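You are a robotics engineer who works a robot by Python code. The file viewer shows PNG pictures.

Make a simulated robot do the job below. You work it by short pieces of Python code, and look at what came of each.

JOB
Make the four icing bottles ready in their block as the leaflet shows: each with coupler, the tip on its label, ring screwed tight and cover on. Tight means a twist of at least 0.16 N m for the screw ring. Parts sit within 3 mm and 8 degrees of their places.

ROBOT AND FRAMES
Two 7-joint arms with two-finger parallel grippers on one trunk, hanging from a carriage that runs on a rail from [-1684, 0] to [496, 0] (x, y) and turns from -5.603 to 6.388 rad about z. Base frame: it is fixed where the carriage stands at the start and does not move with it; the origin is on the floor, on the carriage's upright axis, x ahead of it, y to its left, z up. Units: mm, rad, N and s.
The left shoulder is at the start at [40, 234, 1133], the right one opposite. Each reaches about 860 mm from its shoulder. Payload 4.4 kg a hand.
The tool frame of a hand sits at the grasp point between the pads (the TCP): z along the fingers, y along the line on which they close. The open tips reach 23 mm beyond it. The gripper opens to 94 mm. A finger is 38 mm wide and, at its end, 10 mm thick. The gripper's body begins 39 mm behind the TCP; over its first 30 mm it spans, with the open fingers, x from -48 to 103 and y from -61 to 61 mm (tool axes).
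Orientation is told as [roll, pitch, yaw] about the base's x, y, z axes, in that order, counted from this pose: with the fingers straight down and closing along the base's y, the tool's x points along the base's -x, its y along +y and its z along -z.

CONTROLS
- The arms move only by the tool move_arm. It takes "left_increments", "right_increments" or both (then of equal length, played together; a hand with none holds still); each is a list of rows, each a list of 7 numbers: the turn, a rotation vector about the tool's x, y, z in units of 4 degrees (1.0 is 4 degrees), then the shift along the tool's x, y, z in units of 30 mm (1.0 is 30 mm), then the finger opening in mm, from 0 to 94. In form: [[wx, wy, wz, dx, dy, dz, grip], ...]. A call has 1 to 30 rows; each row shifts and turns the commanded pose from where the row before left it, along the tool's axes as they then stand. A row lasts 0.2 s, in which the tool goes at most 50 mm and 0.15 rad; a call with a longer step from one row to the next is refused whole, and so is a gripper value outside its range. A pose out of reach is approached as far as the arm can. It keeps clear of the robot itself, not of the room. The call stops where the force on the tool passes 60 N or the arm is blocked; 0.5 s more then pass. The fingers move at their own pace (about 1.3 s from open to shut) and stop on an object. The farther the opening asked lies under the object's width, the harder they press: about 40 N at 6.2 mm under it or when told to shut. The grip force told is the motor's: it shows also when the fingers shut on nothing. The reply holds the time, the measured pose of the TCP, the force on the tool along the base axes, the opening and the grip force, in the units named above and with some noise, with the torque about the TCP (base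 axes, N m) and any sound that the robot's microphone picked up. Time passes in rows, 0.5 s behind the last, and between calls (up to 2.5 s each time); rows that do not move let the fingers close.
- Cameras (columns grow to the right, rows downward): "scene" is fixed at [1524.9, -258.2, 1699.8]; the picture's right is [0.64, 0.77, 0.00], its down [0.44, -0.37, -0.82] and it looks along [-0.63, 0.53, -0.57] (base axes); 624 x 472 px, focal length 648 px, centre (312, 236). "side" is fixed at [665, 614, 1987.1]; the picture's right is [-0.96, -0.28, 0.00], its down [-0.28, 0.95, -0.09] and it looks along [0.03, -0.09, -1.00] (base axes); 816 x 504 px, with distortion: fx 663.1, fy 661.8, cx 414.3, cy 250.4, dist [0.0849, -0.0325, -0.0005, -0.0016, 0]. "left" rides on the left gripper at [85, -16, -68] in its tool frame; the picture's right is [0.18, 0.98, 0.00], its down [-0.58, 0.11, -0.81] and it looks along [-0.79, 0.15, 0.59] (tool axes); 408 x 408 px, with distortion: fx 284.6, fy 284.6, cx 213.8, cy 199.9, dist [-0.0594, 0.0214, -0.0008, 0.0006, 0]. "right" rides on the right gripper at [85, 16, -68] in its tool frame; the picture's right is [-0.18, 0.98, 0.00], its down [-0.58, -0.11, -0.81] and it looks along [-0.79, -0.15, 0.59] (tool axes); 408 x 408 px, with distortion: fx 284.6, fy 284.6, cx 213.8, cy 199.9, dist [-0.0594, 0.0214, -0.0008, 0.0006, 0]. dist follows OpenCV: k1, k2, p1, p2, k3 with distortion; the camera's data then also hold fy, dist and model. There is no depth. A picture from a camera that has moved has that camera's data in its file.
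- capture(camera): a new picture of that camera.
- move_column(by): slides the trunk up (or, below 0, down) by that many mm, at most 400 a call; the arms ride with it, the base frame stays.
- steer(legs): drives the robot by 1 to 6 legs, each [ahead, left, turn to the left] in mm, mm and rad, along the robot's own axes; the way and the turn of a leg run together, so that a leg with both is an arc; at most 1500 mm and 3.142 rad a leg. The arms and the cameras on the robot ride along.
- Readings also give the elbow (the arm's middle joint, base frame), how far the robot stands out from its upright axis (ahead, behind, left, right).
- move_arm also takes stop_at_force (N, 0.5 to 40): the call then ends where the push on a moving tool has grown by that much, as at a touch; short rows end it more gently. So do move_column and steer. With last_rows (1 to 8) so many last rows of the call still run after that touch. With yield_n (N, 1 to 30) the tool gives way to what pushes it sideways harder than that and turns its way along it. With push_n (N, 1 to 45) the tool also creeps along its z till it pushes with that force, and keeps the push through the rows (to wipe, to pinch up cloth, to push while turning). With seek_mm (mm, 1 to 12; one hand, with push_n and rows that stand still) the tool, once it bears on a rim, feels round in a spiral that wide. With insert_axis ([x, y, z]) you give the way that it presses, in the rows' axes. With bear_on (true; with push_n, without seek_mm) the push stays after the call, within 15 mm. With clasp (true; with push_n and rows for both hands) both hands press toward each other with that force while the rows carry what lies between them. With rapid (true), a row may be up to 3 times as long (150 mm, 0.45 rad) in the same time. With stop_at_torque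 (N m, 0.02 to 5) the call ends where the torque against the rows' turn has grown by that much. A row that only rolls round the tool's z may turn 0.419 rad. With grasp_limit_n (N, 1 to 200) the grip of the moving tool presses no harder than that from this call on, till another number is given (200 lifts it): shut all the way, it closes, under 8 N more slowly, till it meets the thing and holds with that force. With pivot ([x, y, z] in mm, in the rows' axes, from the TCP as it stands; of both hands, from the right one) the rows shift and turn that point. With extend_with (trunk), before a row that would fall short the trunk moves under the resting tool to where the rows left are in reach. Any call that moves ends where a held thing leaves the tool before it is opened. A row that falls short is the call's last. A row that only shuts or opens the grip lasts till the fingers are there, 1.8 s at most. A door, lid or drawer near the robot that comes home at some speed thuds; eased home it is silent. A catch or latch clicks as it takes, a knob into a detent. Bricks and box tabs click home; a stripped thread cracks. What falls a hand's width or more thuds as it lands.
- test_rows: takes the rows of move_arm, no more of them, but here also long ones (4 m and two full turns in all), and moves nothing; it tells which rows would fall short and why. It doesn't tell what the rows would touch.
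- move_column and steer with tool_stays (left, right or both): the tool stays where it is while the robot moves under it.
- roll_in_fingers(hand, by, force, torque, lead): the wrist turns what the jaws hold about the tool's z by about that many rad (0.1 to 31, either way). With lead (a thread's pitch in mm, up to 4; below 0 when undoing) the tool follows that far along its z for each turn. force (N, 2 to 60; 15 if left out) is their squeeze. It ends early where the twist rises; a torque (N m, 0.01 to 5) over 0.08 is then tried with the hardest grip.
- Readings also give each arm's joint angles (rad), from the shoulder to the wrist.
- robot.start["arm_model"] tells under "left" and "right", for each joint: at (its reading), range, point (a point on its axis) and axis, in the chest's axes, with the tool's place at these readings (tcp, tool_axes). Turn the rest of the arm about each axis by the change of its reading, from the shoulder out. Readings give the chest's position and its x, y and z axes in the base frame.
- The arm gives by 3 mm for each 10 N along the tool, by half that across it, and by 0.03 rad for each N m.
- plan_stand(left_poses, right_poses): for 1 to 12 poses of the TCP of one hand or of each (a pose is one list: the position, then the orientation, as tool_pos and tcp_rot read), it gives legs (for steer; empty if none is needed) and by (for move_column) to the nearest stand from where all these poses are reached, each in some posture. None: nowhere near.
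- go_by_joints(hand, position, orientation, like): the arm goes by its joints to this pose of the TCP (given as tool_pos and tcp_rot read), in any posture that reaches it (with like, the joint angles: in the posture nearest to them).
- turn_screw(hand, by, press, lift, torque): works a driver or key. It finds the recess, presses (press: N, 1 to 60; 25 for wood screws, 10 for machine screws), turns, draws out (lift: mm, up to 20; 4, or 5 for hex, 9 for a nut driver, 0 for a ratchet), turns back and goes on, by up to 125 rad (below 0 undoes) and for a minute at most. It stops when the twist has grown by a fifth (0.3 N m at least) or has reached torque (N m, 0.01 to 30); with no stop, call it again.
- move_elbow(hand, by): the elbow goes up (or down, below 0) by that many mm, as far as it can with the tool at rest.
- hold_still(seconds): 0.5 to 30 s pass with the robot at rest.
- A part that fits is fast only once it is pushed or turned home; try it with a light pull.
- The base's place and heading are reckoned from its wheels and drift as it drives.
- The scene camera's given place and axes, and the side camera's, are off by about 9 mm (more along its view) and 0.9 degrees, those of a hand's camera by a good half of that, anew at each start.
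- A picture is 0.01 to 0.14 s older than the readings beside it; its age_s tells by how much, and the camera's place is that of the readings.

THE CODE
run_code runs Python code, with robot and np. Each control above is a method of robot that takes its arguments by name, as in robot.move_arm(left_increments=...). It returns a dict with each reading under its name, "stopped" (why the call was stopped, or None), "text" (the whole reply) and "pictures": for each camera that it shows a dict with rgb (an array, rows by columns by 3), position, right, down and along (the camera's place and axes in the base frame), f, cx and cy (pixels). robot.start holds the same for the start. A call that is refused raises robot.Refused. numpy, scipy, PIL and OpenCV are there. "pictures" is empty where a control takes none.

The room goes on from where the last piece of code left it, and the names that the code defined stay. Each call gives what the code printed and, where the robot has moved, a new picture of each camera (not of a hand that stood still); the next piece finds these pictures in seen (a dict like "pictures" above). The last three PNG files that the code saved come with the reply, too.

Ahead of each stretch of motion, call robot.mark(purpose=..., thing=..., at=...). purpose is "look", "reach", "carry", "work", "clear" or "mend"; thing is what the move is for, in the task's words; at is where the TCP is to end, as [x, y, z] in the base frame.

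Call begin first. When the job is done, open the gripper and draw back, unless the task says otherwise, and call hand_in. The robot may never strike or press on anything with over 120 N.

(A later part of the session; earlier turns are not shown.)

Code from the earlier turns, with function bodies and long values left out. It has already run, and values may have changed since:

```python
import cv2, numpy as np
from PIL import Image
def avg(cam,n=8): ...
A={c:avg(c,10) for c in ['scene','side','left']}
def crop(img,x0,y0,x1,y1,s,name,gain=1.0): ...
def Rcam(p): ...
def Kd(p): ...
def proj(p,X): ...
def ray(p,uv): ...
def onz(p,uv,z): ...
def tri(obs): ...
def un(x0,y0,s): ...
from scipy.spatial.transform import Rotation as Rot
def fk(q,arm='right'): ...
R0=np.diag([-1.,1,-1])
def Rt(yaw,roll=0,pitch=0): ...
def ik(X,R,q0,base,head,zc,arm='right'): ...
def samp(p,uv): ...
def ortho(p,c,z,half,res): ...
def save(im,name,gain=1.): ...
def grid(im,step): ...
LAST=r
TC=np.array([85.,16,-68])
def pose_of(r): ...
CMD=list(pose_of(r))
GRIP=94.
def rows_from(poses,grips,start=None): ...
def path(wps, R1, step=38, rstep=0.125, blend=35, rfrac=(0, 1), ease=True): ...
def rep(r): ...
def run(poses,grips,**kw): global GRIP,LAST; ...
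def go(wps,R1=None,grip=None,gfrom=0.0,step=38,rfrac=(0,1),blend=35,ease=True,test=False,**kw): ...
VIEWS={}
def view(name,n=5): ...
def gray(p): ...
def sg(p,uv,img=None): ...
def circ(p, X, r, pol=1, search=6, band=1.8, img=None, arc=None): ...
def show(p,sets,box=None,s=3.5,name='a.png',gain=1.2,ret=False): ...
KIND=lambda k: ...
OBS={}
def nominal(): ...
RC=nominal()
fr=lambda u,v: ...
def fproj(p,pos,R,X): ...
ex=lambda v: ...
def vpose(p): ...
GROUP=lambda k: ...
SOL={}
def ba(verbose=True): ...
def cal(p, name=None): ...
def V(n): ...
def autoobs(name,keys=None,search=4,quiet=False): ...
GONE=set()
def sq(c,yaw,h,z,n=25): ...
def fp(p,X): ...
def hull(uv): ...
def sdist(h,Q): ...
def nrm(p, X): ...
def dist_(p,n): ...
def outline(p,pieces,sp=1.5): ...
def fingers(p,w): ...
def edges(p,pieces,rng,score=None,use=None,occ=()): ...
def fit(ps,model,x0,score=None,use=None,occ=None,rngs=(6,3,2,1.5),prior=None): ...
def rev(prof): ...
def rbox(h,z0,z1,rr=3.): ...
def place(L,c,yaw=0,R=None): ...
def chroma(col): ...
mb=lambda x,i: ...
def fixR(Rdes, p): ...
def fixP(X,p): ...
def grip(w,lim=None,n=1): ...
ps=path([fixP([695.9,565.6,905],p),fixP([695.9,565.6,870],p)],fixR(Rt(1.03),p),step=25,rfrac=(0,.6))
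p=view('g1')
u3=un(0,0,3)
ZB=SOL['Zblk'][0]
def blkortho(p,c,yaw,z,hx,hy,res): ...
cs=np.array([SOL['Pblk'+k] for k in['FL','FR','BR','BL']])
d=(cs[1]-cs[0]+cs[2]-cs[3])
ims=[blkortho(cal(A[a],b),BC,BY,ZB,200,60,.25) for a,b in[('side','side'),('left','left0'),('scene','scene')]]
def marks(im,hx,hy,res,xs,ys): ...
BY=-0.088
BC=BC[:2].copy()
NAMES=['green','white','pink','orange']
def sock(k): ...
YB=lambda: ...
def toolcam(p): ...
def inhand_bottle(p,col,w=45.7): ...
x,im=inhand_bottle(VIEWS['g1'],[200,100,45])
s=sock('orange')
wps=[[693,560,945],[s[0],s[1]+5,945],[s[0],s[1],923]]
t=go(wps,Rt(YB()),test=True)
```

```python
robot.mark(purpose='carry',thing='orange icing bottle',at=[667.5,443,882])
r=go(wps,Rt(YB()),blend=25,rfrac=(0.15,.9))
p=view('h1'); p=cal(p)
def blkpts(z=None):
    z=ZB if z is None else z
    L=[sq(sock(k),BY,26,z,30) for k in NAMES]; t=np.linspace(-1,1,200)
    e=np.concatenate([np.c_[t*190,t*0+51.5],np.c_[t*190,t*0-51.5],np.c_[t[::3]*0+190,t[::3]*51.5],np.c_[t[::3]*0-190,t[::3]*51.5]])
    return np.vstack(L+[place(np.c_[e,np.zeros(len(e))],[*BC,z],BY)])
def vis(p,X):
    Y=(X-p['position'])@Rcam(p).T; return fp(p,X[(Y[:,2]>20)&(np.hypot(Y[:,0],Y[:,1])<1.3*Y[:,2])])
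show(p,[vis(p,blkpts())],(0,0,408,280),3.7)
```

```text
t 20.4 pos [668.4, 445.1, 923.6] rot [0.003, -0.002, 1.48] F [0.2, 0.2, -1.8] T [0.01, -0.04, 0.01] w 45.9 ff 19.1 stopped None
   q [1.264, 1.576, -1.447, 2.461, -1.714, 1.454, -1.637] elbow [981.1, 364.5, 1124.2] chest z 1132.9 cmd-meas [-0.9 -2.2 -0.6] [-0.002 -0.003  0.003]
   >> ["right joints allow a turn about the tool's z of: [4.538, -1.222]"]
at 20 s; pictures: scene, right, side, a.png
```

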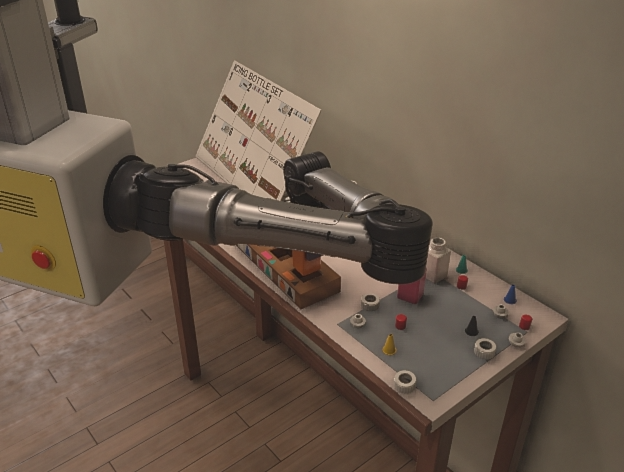

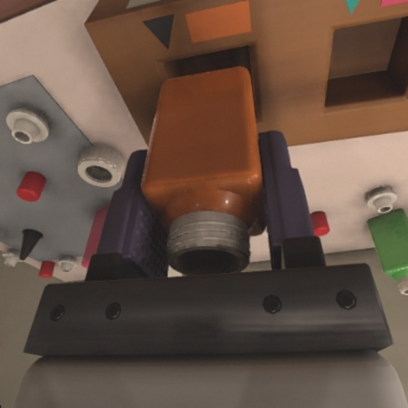

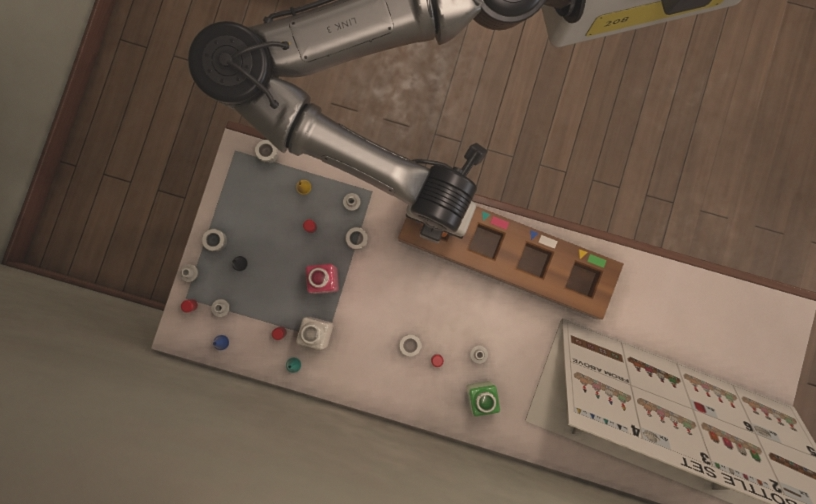

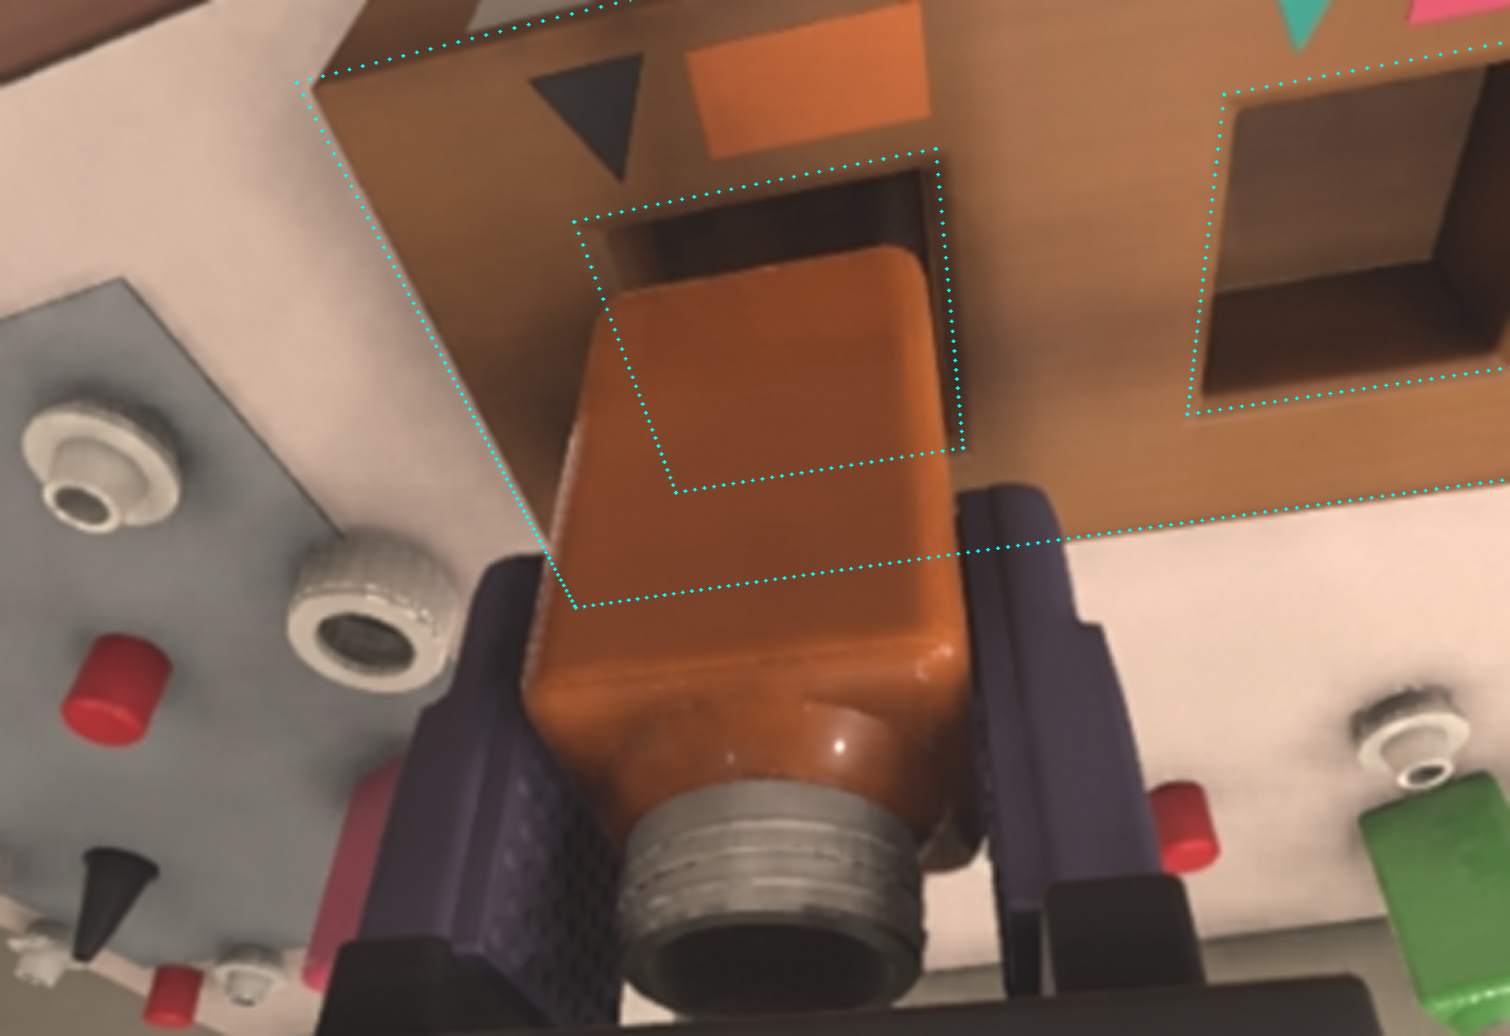

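```python
u37=un(0,0,3.7)
autoobs('h1',keys=['cpl1','cpl2','ring2','cpl3'],search=3)
for k,uv in {'blkFR':(312,89),'matFL':(123,277),'cov2':(104,716),'black':(85,957)}.items(): OBS['h1',k]=u37(*uv)
ba()
ZB=SOL['Zblk'][0]; ZT=SOL['Ztab'][0]; p=V('h1'); print(p['TP'])
im=blkortho(p,sock('orange')-45*np.array([np.cos(BY),np.sin(BY)]),BY,ZB,105,60,.14)
save(marks(im,105,60,.14,[-71,-19,19,71,100],[-51.5,-26,26,51.5]),'a.png',1.6)
```

```text
cpl1 ok d [ 1.6 -1.5] r 4.66 res 0.16 72
  cpl2 ok d [-0.6  1.7] r 5.23 res 0.08 72
  ring2 ok d [-0.4  1.1] r 12.12 res 0.09 72
fing [ 17.6  22.9   0.2 -27.6  17.8] rms 0.62
g1 [-0.3  0.6 -0.4  0.7  0.5 -0. ] rms 0.13 []
h1 [-0.1 -0.5  0.4  0.3  0.3  0.1] rms 0.33 []
left0 [ 1.   2.   3.9  4.8  3.3 -1. ] rms 0.18 []
scene [ 0.2 13.4 -9.9  5.   5.9  8. ] rms 0.25 []
side [ 1.9 -8.8  2.   1.4  6.   1.8] rms 0.27 [('blkFR', [0.4, -1.1])]
v0 [ 0.5 -0.2  0.1 -0.3 -1.2 -0.4] rms 0.32 [('black', [1.0, -0.4])]
v1 [ 0.7 -0.2  0.1 -0.5 -1.   0.2] rms 0.23 []
v2 [-0.1  0.3  0.2  0.3 -0.1  0.2] rms 0.11 []
v3 [-0.6 -0.  -0.2 -0.   0.5 -0.2] rms 0.14 []
mount [ 13.25   5.03   1.21   4.89 -13.58   8.61] [0.86 0.31 0.91 1.23 1.69 2.42]
{'blk': (np.float64(842.7), np.float64(1.1)), 'cov': (np.float64(822.6), np.float64(1.1)), 'cpl': (np.float64(823.5), np.float64(1.0)), 'neck': (np.float64(894.5), np.float64(1.0)), 'ring': (np.float64(819.4), np.float64(1.0)), 'tab': (np.float64(798.8), np.float64(1.2)), 'tip': (np.float64(839.3), np.float64(1.1))}
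black [983.1, 609.8, 839.4]±1.2; blkBL [347.8, 521.8, 842.7]±1.5; blkBR [724.7, 489.6, 842.8]±0.8; blkFL [341.7, 419.9, 842.7]±1.5; blkFR [716.3, 387.4, 842.5]±0.8; blue [970.8, 751.4, 839.2]±1.3; cov1 [598.7, 673.3, 822.7]±1.0; cov2 [882.6, 511.8, 822.6]±1.0; cov3 [877.4, 707.6, 822.7]±1.3; cov4 [1040.7, 705.7, 822.6]±1.4; cpl1 [531.3, 642.5, 823.2]±0.9; cpl2 [825.1, 447.6, 823.7]±0.8; cpl3 [988.8, 693.7, 823.6]±1.1; cpl4 [1061.7, 650.7, 823.4]±1.2; green [508.1, 710.2, 894.4]±1.0; matFL [796.8, 417.3, 799.0]±0.9; matFR [1055.1, 417.3, 798.9]±1.4; orange [601.6, 591.6, 894.3]±0.8; pink [830.1, 594.7, 894.6]±0.8; ring1 [651.3, 661.5, 819.0]±0.8; ring2 [797.3, 508.2, 819.8]±0.7; ring3 [998.0, 403.4, 819.2]±1.1; ring4 [1036.6, 583.3, 819.4]±1.1; tabBR [1083.3, 794.2, 798.8]±1.6; tabFR [1084.1, 381.7, 798.7]±1.5; teal [838.1, 753.4, 839.3]±1.1; white [814.1, 686.6, 894.7]±0.9; yellow [916.8, 445.9, 839.5]±1.3
[668.13109678 443.37287193 923.82887355]
at 20 s; pictures: a.png
```

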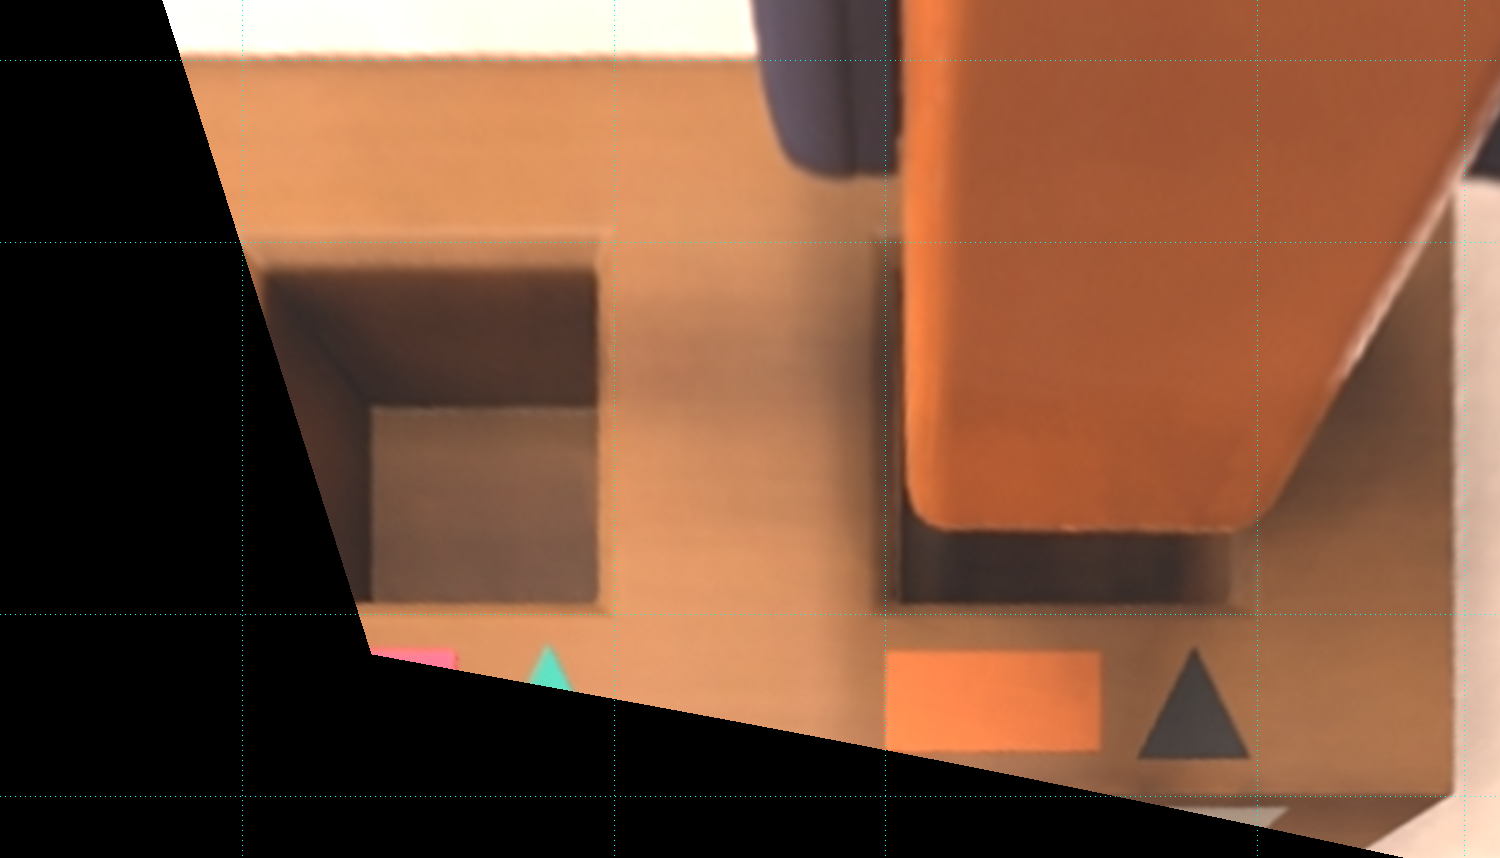

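```python
BC=BC+np.array([-0.5,0.3])
x,im=inhand_bottle(VIEWS['h1'],[200,100,45])
Bw=p['TP']+p['TR']@x[:3]; d=np.array([666.55,443.3])-Bw[:2]; print(Bw,d)
t=CMD[0].copy(); t[:2]+=d
r=go([[t[0],t[1],916],[t[0],t[1],879.5]],step=8,blend=3,ease=False,stop_at_force=7)
```

```text
fit [ 2.0100e-01 -1.5500e-01  7.0526e+01  8.0000e-03] med 0.37 n [261]
[668.04175338 443.22516861 853.30228834] [-1.49175338  0.07483139]
t 22.5 pos [667.3, 444.0, 879.2] rot [0.003, 0.0, 1.479] F [-0.4, -0.3, -0.8] T [-0.02, -0.01, -0.01] w 45.9 ff 19.3 stopped None
   q [1.173, 1.545, -1.51, 2.426, -1.836, 1.356, -1.621] elbow [978.5, 366.9, 1117.0] chest z 1133.0 cmd-meas [-1.3 -1.   0.3] [-0.    -0.003  0.004]
   >> ["right joints allow a turn about the tool's z of: [4.538, -1.222]"]
at 23 s; pictures: scene, right, side
```

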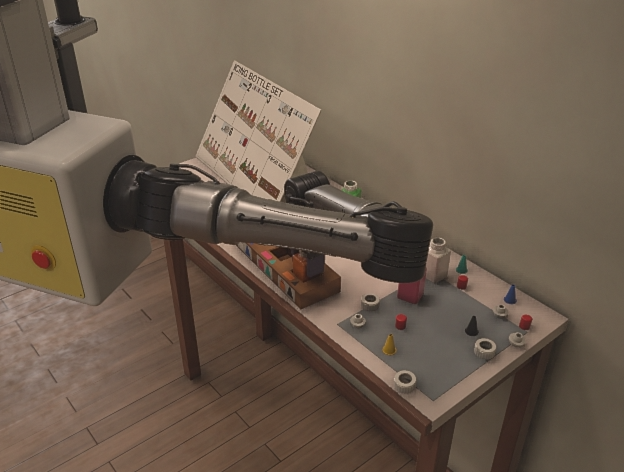

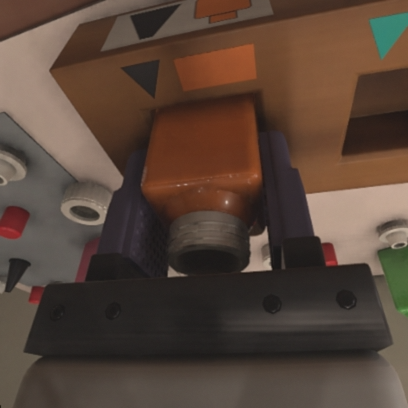

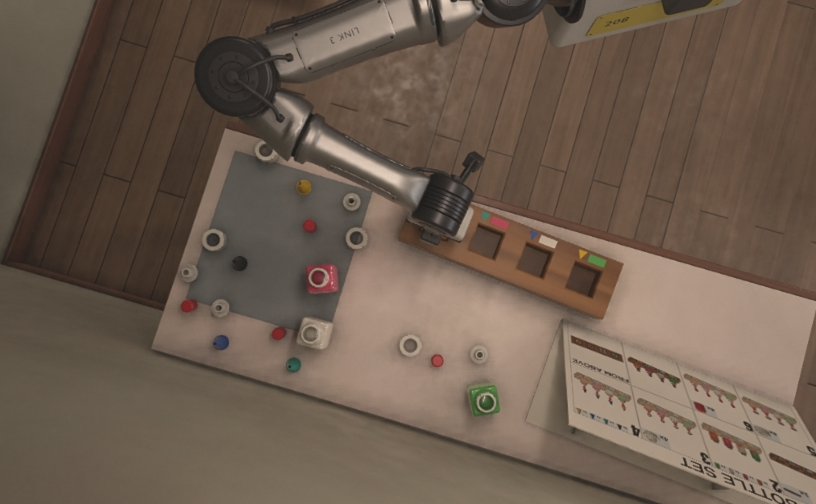

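```python
t=CMD[0].copy()
r=go([[t[0],t[1],870]],step=2.5,ease=False,stop_at_force=5)
```

```text
t 23.5 pos [667.3, 444.0, 879.5] rot [0.003, -0.002, 1.479] F [-0.4, -1.0, -1.4] T [-0.01, 0.02, -0.03] w 45.9 ff 20.0 stopped stopped in row 2 (right hand): the force on the tool changed by as much as was asked; the commanded pose now lies on the row's line, as far along as the tool got
   q [1.171, 1.545, -1.508, 2.426, -1.836, 1.358, -1.621] elbow [978.5, 366.9, 1117.0] chest z 1132.8 cmd-meas [-1.3 -1.  -9.5] [-0.002 -0.003  0.004]
   >> ["right joints allow a turn about the tool's z of: [4.538, -1.222]", "stopped in row 2 (right hand): the force on the tool changed by as much as was asked; the commanded pose now lies on the row's line, as far along as the tool got"]
at 23 s; pictures: scene, side
```

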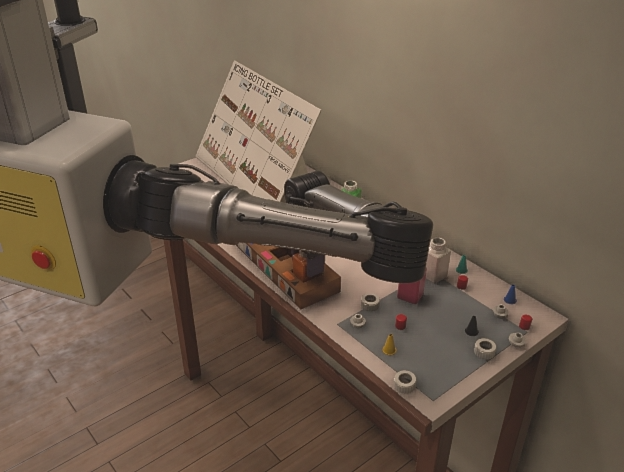

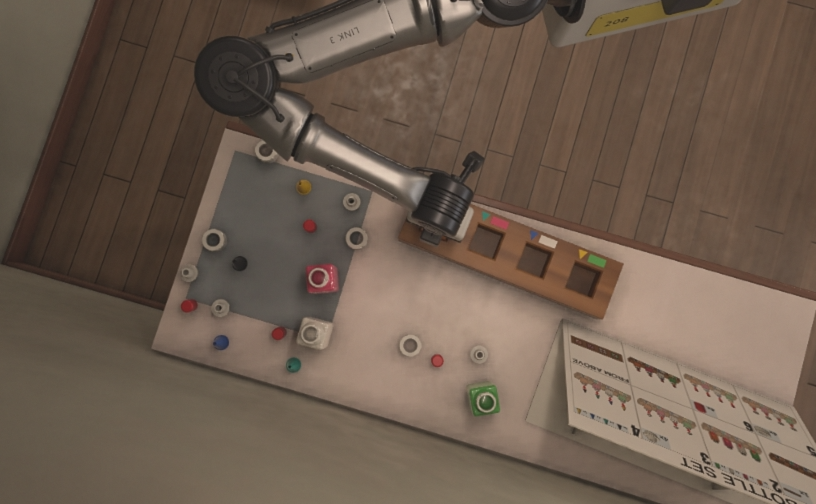

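```python
CMD[0]=np.array([t[0]+.6,t[1]+1.1,879.4]); CMD[1]=ex([.001,.0022,-.001])@Rt(YB())
def run(poses,grips,**kw):
    global LAST,GRIP
    p0=CMD[0].copy()
    r=robot.move_arm(right_increments=rows_from(poses,grips),**kw); LAST=r; GRIP=grips[-1]
    CMD[0],CMD[1]=poses[-1]; m,Rm=pose_of(r)
    if r['stopped']:
        P=[p0]+[q[0] for q in poses]; best=None
        for i in range(len(poses)):
            d=P[i+1]-P[i]; s=np.clip((m-P[i])@d/max(d@d,1e-9),0,1); e=np.linalg.norm(P[i]+s*d-m)
            if best is None or e<best[0]: best=(e,P[i]+s*d,poses[i][1])
        CMD[0],CMD[1]=best[1],best[2]
    rep(r)
    if not r['stopped'] and 'push_n' not in kw and np.linalg.norm(poses[-1][0]-p0)>100 and np.linalg.norm(m-CMD[0])<5:
        CMD[0]=CMD[0]+.3*(m-CMD[0]); CMD[1]=ex(.2*Rot.from_matrix(Rm@CMD[1].T).as_rotvec())@CMD[1]
    return r
def leave(w,wps,R1,w2=None,hold=1,gfrom=.4,**kw):
    ps=path(wps,R1,**kw); g=[w if (w2 is None or (i+1)/len(ps)<=gfrom) else w2 for i in range(len(ps))]
    return run([tuple(CMD)]*hold+ps,[w]*hold+g)
robot.mark(purpose='clear',thing='orange icing bottle',at=[667,444,950])
r=grip(64)
robot.mark(purpose='reach',thing='pink icing bottle',at=[830,595,870])
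c=CMD[0]; X=SOL['Ppink']
r=go([[c[0],c[1],960],[X[0],X[1],955],[X[0],X[1],938]],Rt(.375),grip=68,rfrac=(.22,.95),blend=30)
p=view('v4'); E=autoobs('v4'); ba(False); p=V('v4'); ZT=SOL['Ztab'][0]
def fitbottle(p,k,yaw,col):
    g=circ(p,SOL['P'+k],12.3,search=3); print('  neck',np.round(g['X'],1),round(g['r'],2))
    m=lambda x,i:[place(rbox(22.7,0,75,4.9),[x[0],x[1],ZT],x[2]),place(rev([(16,76),(16,95)]),[x[0],x[1],ZT])]
    x,E=fit(p,m,[*g['X'][:2],yaw],score=None if col is None else chroma(col),use=[0],prior=[2,2,.2],occ=[fingers(p,GRIP)])
    show(p,[E[0],g['E'],dist_(p,outline(p,m(x,0),4)[0])],(0,0,408,280),3.3); return x,g['X']
x,Xn=fitbottle(p,'pink',.375,[200,60,85])
```

```text
t 24.2 pos [667.2, 444.0, 879.2] rot [0.003, -0.002, 1.479] F [-0.1, -0.3, -0.3] T [-0.02, 0.05, 0.01] w 63.8 ff 0.1 stopped None
   q [1.169, 1.545, -1.508, 2.426, -1.838, 1.356, -1.621] elbow [978.5, 366.9, 1117.0] chest z 1133.0 cmd-meas [-0.6  0.1  0.2] [-0.001 -0.001  0.003]
   >> ["right joints allow a turn about the tool's z of: [4.538, -1.222]"]
t 27.5 pos [830.0, 595.0, 938.3] rot [-0.006, -0.001, 0.373] F [0.2, -0.4, -0.3] T [0.02, 0.02, -0.03] w 67.7 ff 0.1 stopped None
   q [1.279, 1.703, -1.407, 1.85, -1.566, 1.445, -1.278] elbow [1004.8, 320.9, 1143.8] chest z 1133.1 cmd-meas [ 0.1 -0.3 -0.3] [0.005 0.003 0.002]
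   >> ["right joints allow a turn about the tool's z of: [4.189, -1.745]"]
  cpl3 BAD d [2.5 0.3] r 4.63 res 0.19 72
  cpl4 BAD d [1.1 0.1] r 3.26 res 0.21 72
  pink ok d [ 1.6 -0. ] r 12.35 res 0.07 52
  ring3 BAD d [1.  0.3] r 11.21 res 0.24 54
  ring4 ok d [ 2.6 -0.6] r 12.03 res 0.18 66
  white ok d [1.7 0.2] r 12.41 res 0.03 51
  neck [830.3 594.4 895.1] 12.33
  fit [8.31088e+02 5.94590e+02 3.77000e-01] med 0.2 n [211]
at 27 s; pictures: scene, right, side, a.png
```

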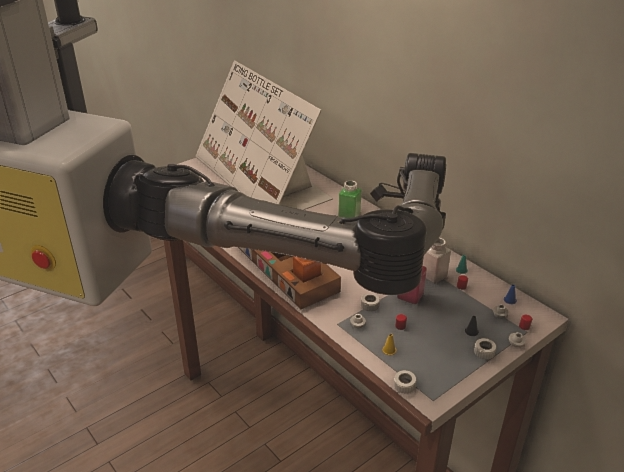

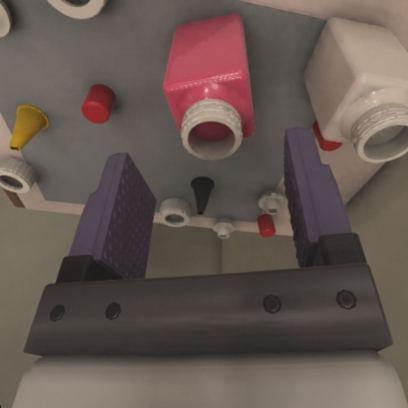

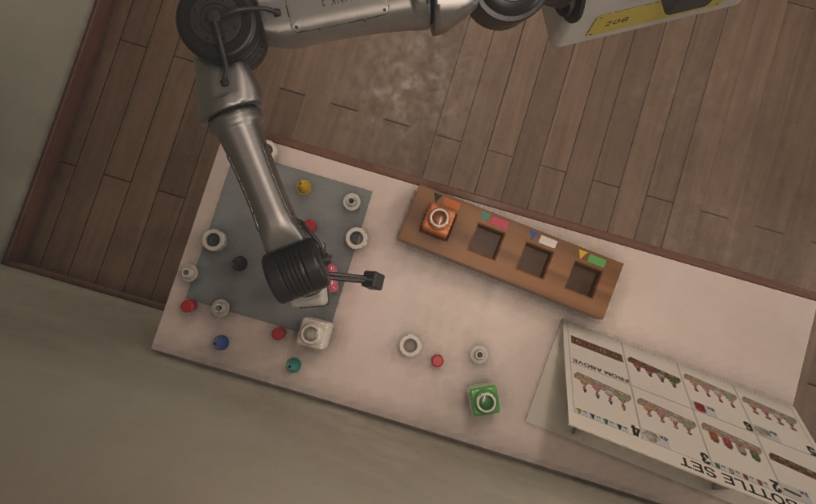

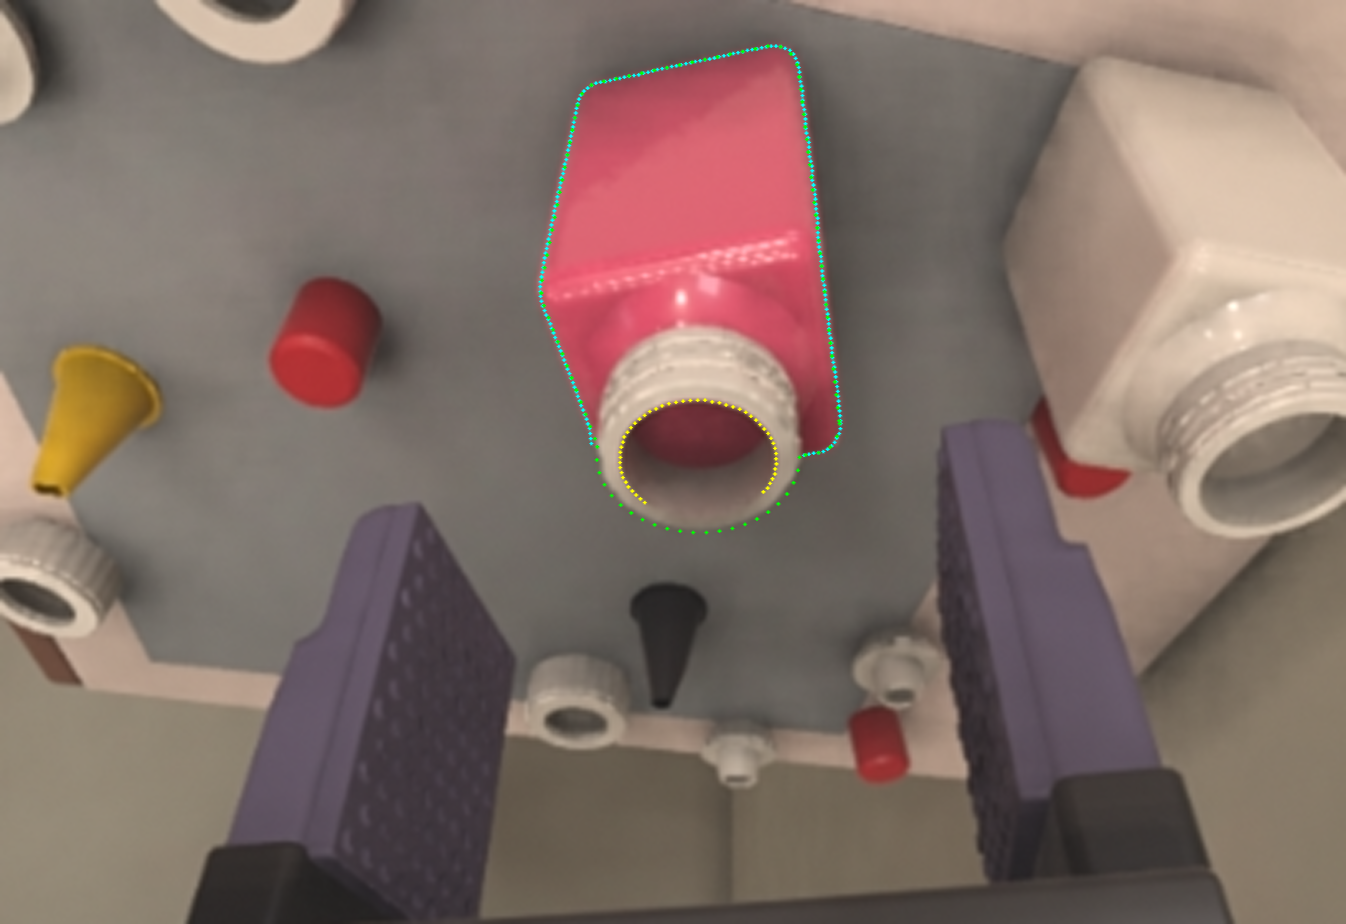

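```python
u33=un(0,0,3.3)
for k,uv in {'cov2':(316,371),'yellow':(49,487),'black':(661,703),'matFR':(150,660),'cov4':(882,767)}.items(): OBS['v4',k]=u33(*uv)
ba(False); p=V('v4'); ZT=SOL['Ztab'][0]; ZB=SOL['Zblk'][0]; print(np.round(SOL['mount'],1),ZT,ZB,SOL['Ppink'],p['TP'],CMD[0])
def pick(X,R,w,lim,zmid=None,step=25):
    ps=path([[X[0],X[1],zmid if zmid else (CMD[0][2]+X[2])/2],X],R,step=step,rfrac=(0,.6),blend=12)
    return run(ps+[ps[-1]],[w]*len(ps)+[0],grasp_limit_n=lim)
r=pick([830.6,594.5,870],Rt(.377),66,22); GONE.add('pink')
assert 44<r['right_grip_width']<48
s=sock('pink'); c=CMD[0]
robot.mark(purpose='carry',thing='pink icing bottle',at=[s[0],s[1],879])
r=go([[c[0]-8,c[1]-2,945],[s[0]+12,545,945],[s[0],s[1],940],[s[0],s[1],924]],Rt(YB()),blend=45,rfrac=(0.15,.85))
p=view('h2'); autoobs('h2',keys=['cpl1','cpl2','ring2','ring1','green'],search=3); ba(False); p=V('h2')
x,im=inhand_bottle(VIEWS['h2'],[200,60,85]); Bw=p['TP']+p['TR']@x[:3]; print(Bw,s,p['TP'])
im=blkortho(p,s,BY,ZB,105,60,.14)
save(marks(im,105,60,.14,[-64,-26,26,64],[-51.5,-26,26,51.5]),'a.png',1.6)
```

```text
[ 14.    5.2   0.6   5.3 -13.5   8.6] 799.541376942196 843.1941953830479 [830.15320514 594.38302441 895.13335752] [829.48219478 594.68221787 938.15099265] [830.06516547 594.78493407 938.09      ]
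t 29.9 pos [831.0, 592.4, 869.4] rot [-0.003, -0.008, 0.373] F [0.0, 0.5, -0.3] T [-0.03, -0.05, -0.03] w 45.7 ff 19.9 stopped None
   q [1.175, 1.669, -1.501, 1.819, -1.621, 1.253, -1.265] elbow [1001.0, 333.8, 1135.0] chest z 1133.1 cmd-meas [-0.4  2.1  0.6] [-0.     0.009  0.004]
   >> ["right joints allow a turn about the tool's z of: [4.189, -1.571]"]
t 33.2 pos [575.4, 450.9, 923.2] rot [-0.001, 0.004, 1.485] F [0.1, -0.1, -1.6] T [0.02, 0.01, -0.01] w 45.7 ff 19.6 stopped None
   q [1.276, 1.257, -1.403, 2.388, -1.714, 1.56, -1.41] elbow [902.6, 445.7, 1096.2] chest z 1130.6 cmd-meas [2.  0.2 0.8] [ 0.004  0.001 -0.002]
   >> ["right joints allow a turn about the tool's z of: [4.363, -1.571]"]
  cpl1 BAD d [ 2.3 -2.5] r 11.15 res 0.7 37
  ring2 BAD d [-1.5  0.3] r 13.04 res 0.14 27
  ring1 BAD d [-1.4 -1.4] r 12.3 res 0.46 26
  fit [-2.6900e-01 -2.2000e-02  6.9532e+01 -1.9000e-02] med 0.25 n [257]
[576.28734538 450.88630593 853.62338136] [577.37762752 451.11255496] [576.18100472 450.89276534 923.1560642 ]
at 33 s; pictures: scene, right, side, a.png
```

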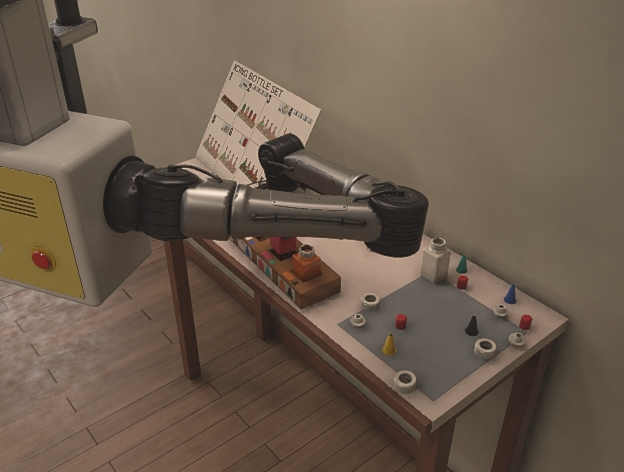

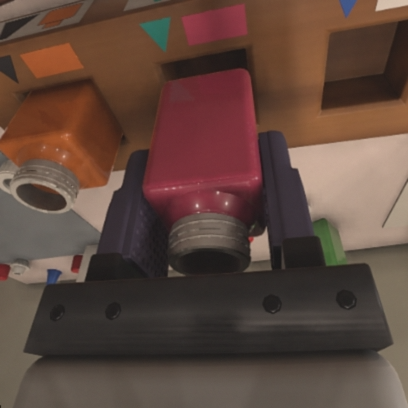

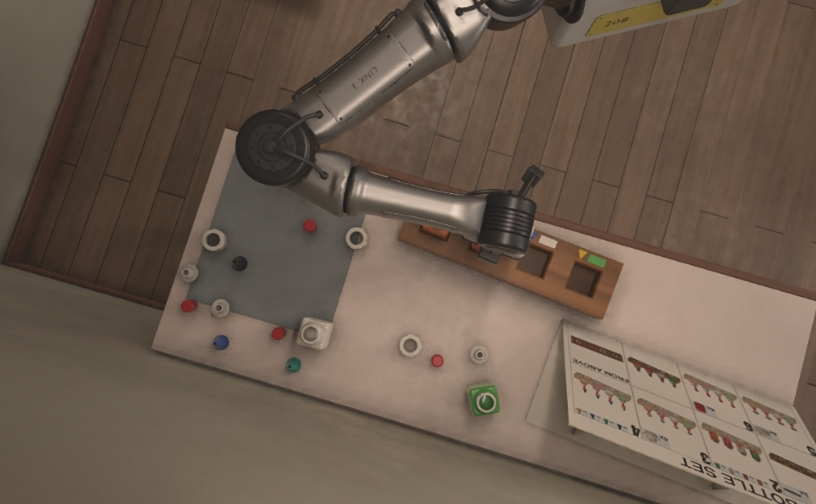

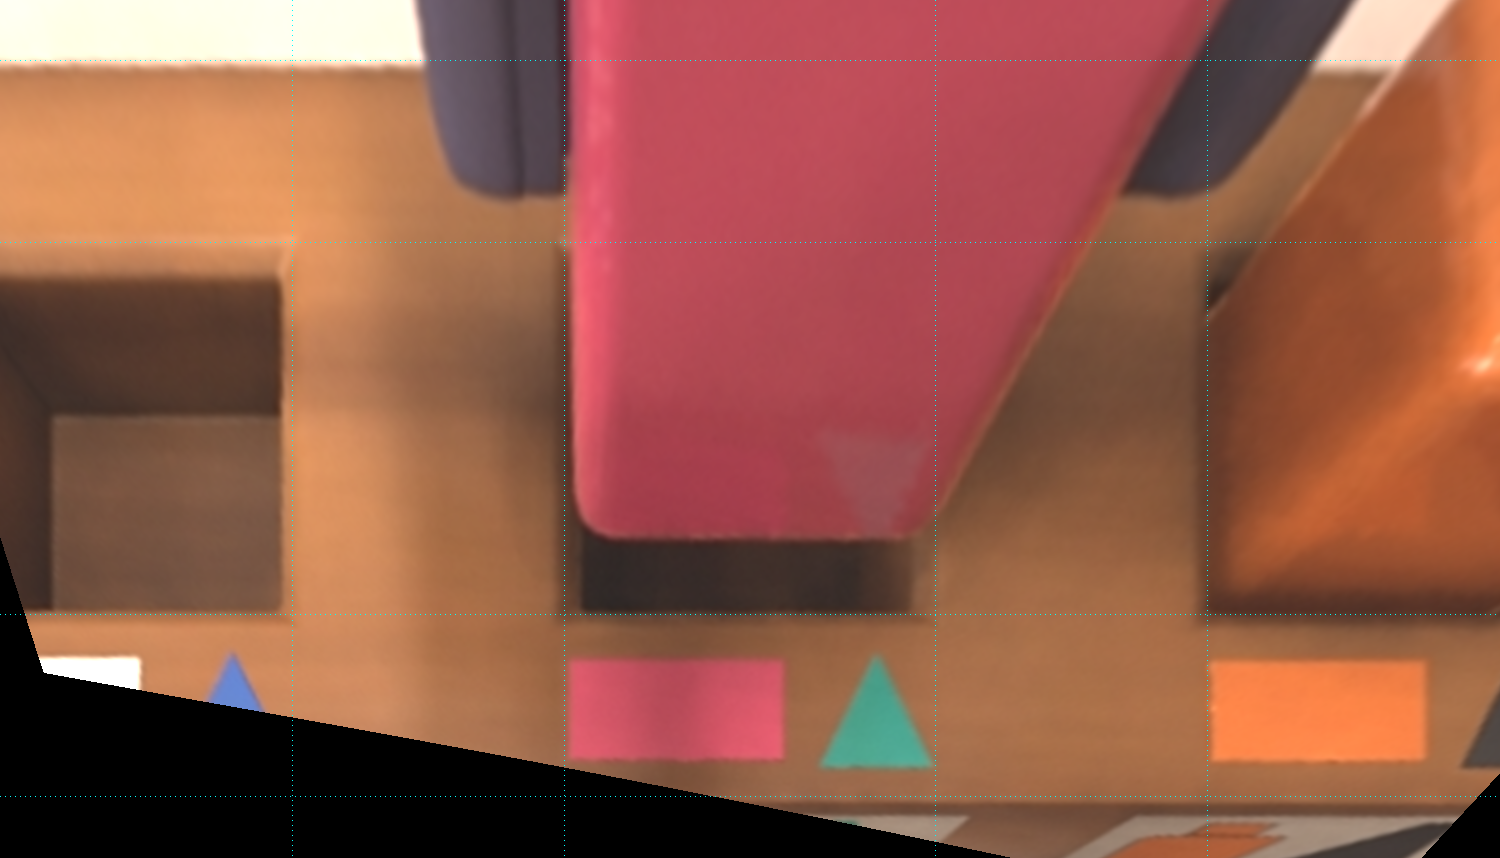

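```python
def lower(d,zmid,zend,F=5,fast=5,slow=2.,**kw):
    c=CMD[0].copy(); t=c+np.r_[d[0],d[1],0]; R=CMD[1]
    n1=max(1,int(np.ceil((c[2]-zmid)/fast))); n2=max(1,int(np.ceil((zmid-zend)/slow)))
    zs=np.r_[np.linspace(c[2],zmid,n1+1)[1:],np.linspace(zmid,zend,n2+1)[1:]]
    ps=[(np.array([t[0],t[1],z]),R) for z in zs]
    return run(ps,[GRIP]*len(ps),stop_at_force=F,**kw)
r=lower([.3,-.3],883,874)
assert r['stopped'] and r['right_tool_pos'][2]<882
robot.mark(purpose='clear',thing='pink icing bottle',at=[577,451,950])
r=grip(64)
X=SOL['Pwhite']; c=CMD[0]
robot.mark(purpose='reach',thing='white icing bottle',at=[X[0],X[1],870])
r=go([[c[0],c[1],960],[X[0],X[1],955],[X[0],X[1],938]],Rt(1.59),grip=66,rfrac=(.22,.95),blend=30)
p=view('v5'); E=autoobs('v5'); ba(False); p=V('v5'); ZT=SOL['Ztab'][0]
x,Xn=fitbottle(p,'white',1.59,None); print(p['TP'])
```

```text
t 36.2 pos [577.4, 451.3, 881.0] rot [-0.001, 0.002, 1.485] F [-0.4, 0.1, -2.3] T [-0.01, 0.02, 0.02] w 45.7 ff 20.3 stopped stopped in row 13 (right hand): the force on the tool changed by as much as was asked; the commanded pose now lies on the row's line, as far along as the tool got
   q [1.183, 1.248, -1.45, 2.361, -1.829, 1.485, -1.419] elbow [901.4, 442.1, 1081.2] chest z 1130.6 cmd-meas [-0.3 -0.6  0. ] [ 0.001  0.001 -0.002]
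   >> ["right joints allow a turn about the tool's z of: [4.363, -1.571]", "stopped in row 13 (right hand): the force on the tool changed by as much as was asked; the commanded pose now lies on the row's line, as far along as the tool got"]
t 36.9 pos [578.5, 451.5, 879.7] rot [-0.001, 0.002, 1.483] F [-0.9, -0.5, 0.4] T [0.0, -0.01, 0.01] w 64.1 ff 0.1 stopped None
   q [1.183, 1.251, -1.45, 2.361, -1.831, 1.484, -1.419] elbow [902.6, 441.4, 1079.2] chest z 1130.6 cmd-meas [-1.4 -0.8  1.3] [0.001 0.001 0.   ]
   >> ["right joints allow a turn about the tool's z of: [4.363, -1.571]"]
t 39.8 pos [817.5, 685.6, 937.4] rot [-0.003, 0.0, 1.59] F [0.0, 0.0, -0.4] T [0.01, -0.03, 0.02] w 65.7 ff 0.1 stopped None
   q [1.208, 1.468, -1.257, 1.503, -1.607, 1.524, -2.615] elbow [957.5, 392.5, 1116.3] chest z 1130.6 cmd-meas [-3.3  0.6  0.6] [-0.     0.003  0.   ]
   >> ["right joints allow a turn about the tool's z of: [5.585, -0.349]"]
  white ok d [0.6 0.3] r 12.37 res 0.08 60
  neck [814.6 686.5 895.1] 12.37
  fit [814.38  687.008   1.576] med 0.35 n [200]
[816.92491781 685.1665471  937.08343353]
at 40 s; pictures: scene, right, side, a.png
```

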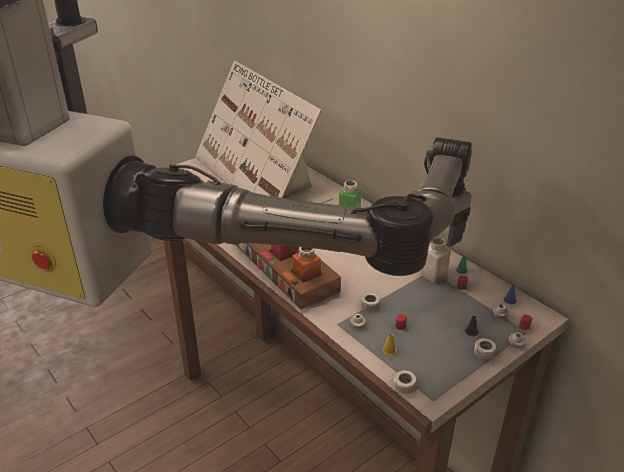

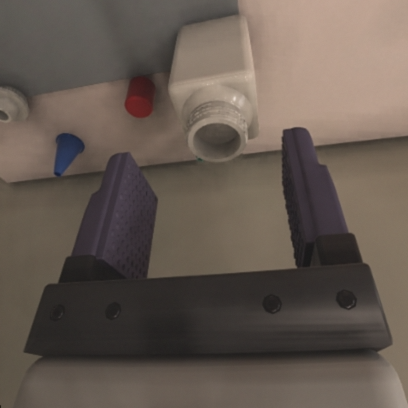

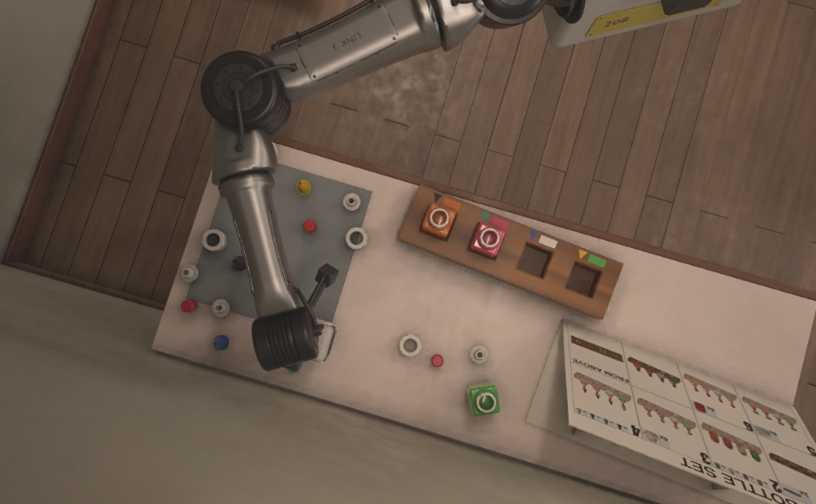

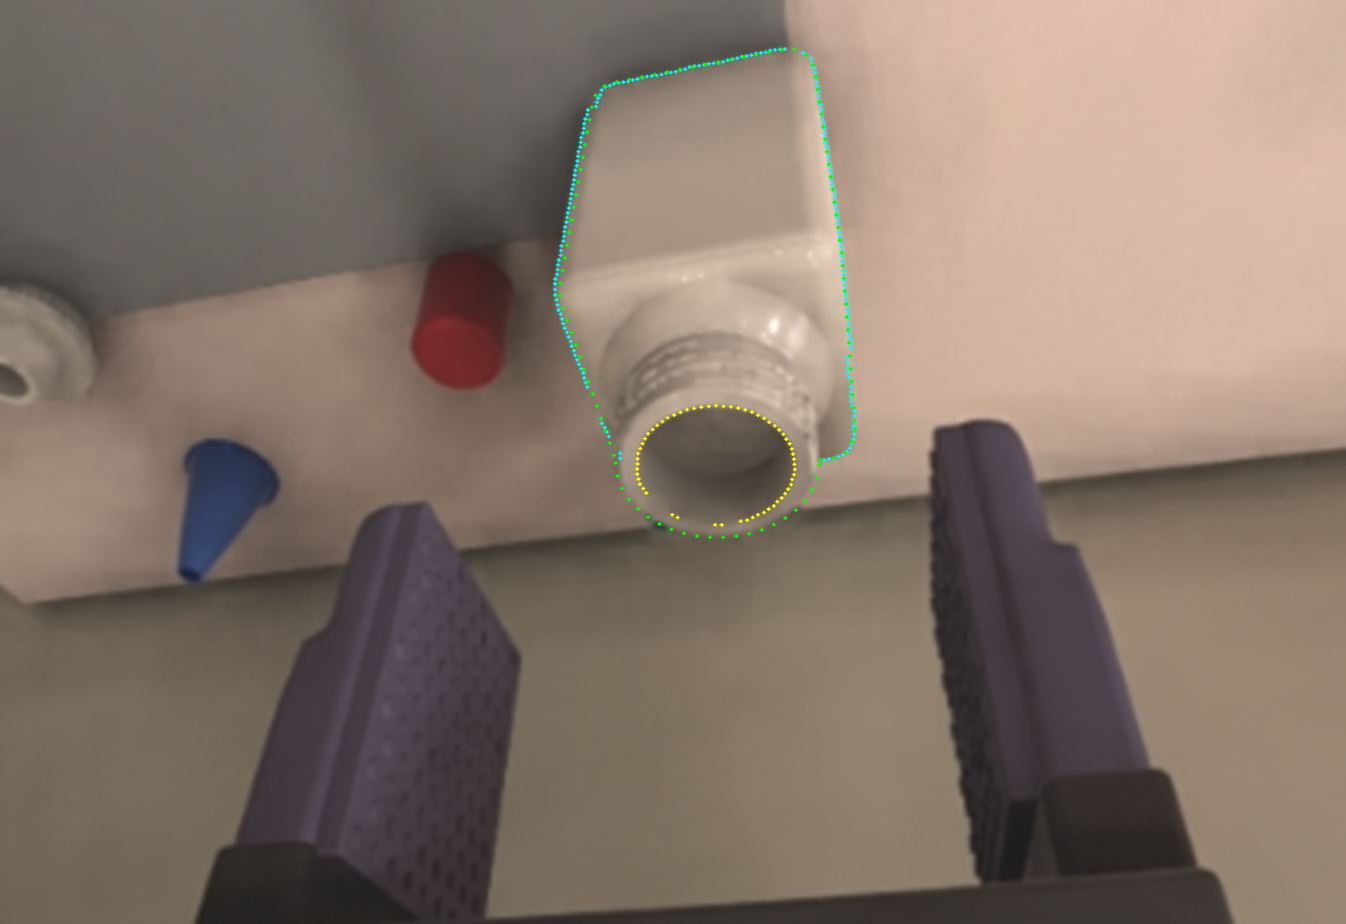

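```python
for k,uv in {'cov3':(457,352),'blue':(190,573),'tabBR':(30,603)}.items(): OBS['v5',k]=u33(*uv)
ba(False); p=V('v5'); off=CMD[0]-p['TP']; print(off,SOL['Pwhite'])
r=pick([814.5+off[0]*.7,686.6+off[1]*.7,870],Rt(1.58),66,22); GONE.add('white')
assert 44<r['right_grip_width']<48
BC=BC+np.array([-0.4,-0.3]); s=sock('white'); c=CMD[0]
robot.mark(purpose='carry',thing='white icing bottle',at=[s[0],s[1],880])
r=go([[c[0]-6,c[1]-3,945],[s[0]+15,555,945],[s[0],s[1],940],[s[0],s[1],924]],Rt(YB()),blend=45,rfrac=(0.15,.85))
p=view('h3'); autoobs('h3',keys=['cpl1','ring1','green'],search=3); ba(False); p=V('h3')
x,im=inhand_bottle(VIEWS['h3'],None); Bw=p['TP']+p['TR']@x[:3]; print(Bw,s,p['TP'])
im=blkortho(p,s,BY,ZB,105,60,.14)
save(marks(im,105,60,.14,[-64,-26,26,64],[-51.5,-26,26,51.5]),'a.png',1.6)
```

```text
[-1.75214228  0.8875446   0.66072382] [814.59577584 686.52857099 895.0771011 ]
t 42.0 pos [813.1, 685.3, 870.9] rot [-0.004, -0.002, 1.58] F [0.7, 0.0, 0.0] T [0.01, -0.02, -0.02] w 46.0 ff 19.5 stopped None
   q [1.155, 1.436, -1.379, 1.468, -1.607, 1.347, -2.601] elbow [951.7, 398.7, 1108.8] chest z 1133.0 cmd-meas [ 0.2  1.9 -0.9] [-0.002  0.004  0.   ]
   >> ["right joints allow a turn about the tool's z of: [5.585, -0.349]"]
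t 45.2 pos [485.9, 458.9, 924.1] rot [-0.001, 0.002, 1.486] F [-0.2, 0.2, -1.9] T [0.0, 0.0, -0.02] w 45.9 ff 19.5 stopped None
   q [1.293, 0.972, -1.391, 2.246, -1.723, 1.63, -1.281] elbow [811.7, 496.9, 1070.8] chest z 1131.6 cmd-meas [ 1.4 -0.2 -0.1] [ 0.002  0.001 -0.003]
   >> ["right joints allow a turn about the tool's z of: [4.363, -1.745]"]
  cpl1 BAD d [-2.2 -5.1] r 4.84 res 0.26 53
  ring1 BAD d [ 2.9 -5.3] r 12.13 res 0.53 27
  fit [-1.2960e+00 -3.3000e-02  6.9618e+01 -1.7000e-02] med 0.18 n [239]
[486.33840733 459.4584766  854.92122978] [487.32588269 458.72233684] [486.16111157 458.3341048  924.54204012]
at 45 s; pictures: scene, right, side, a.png
```

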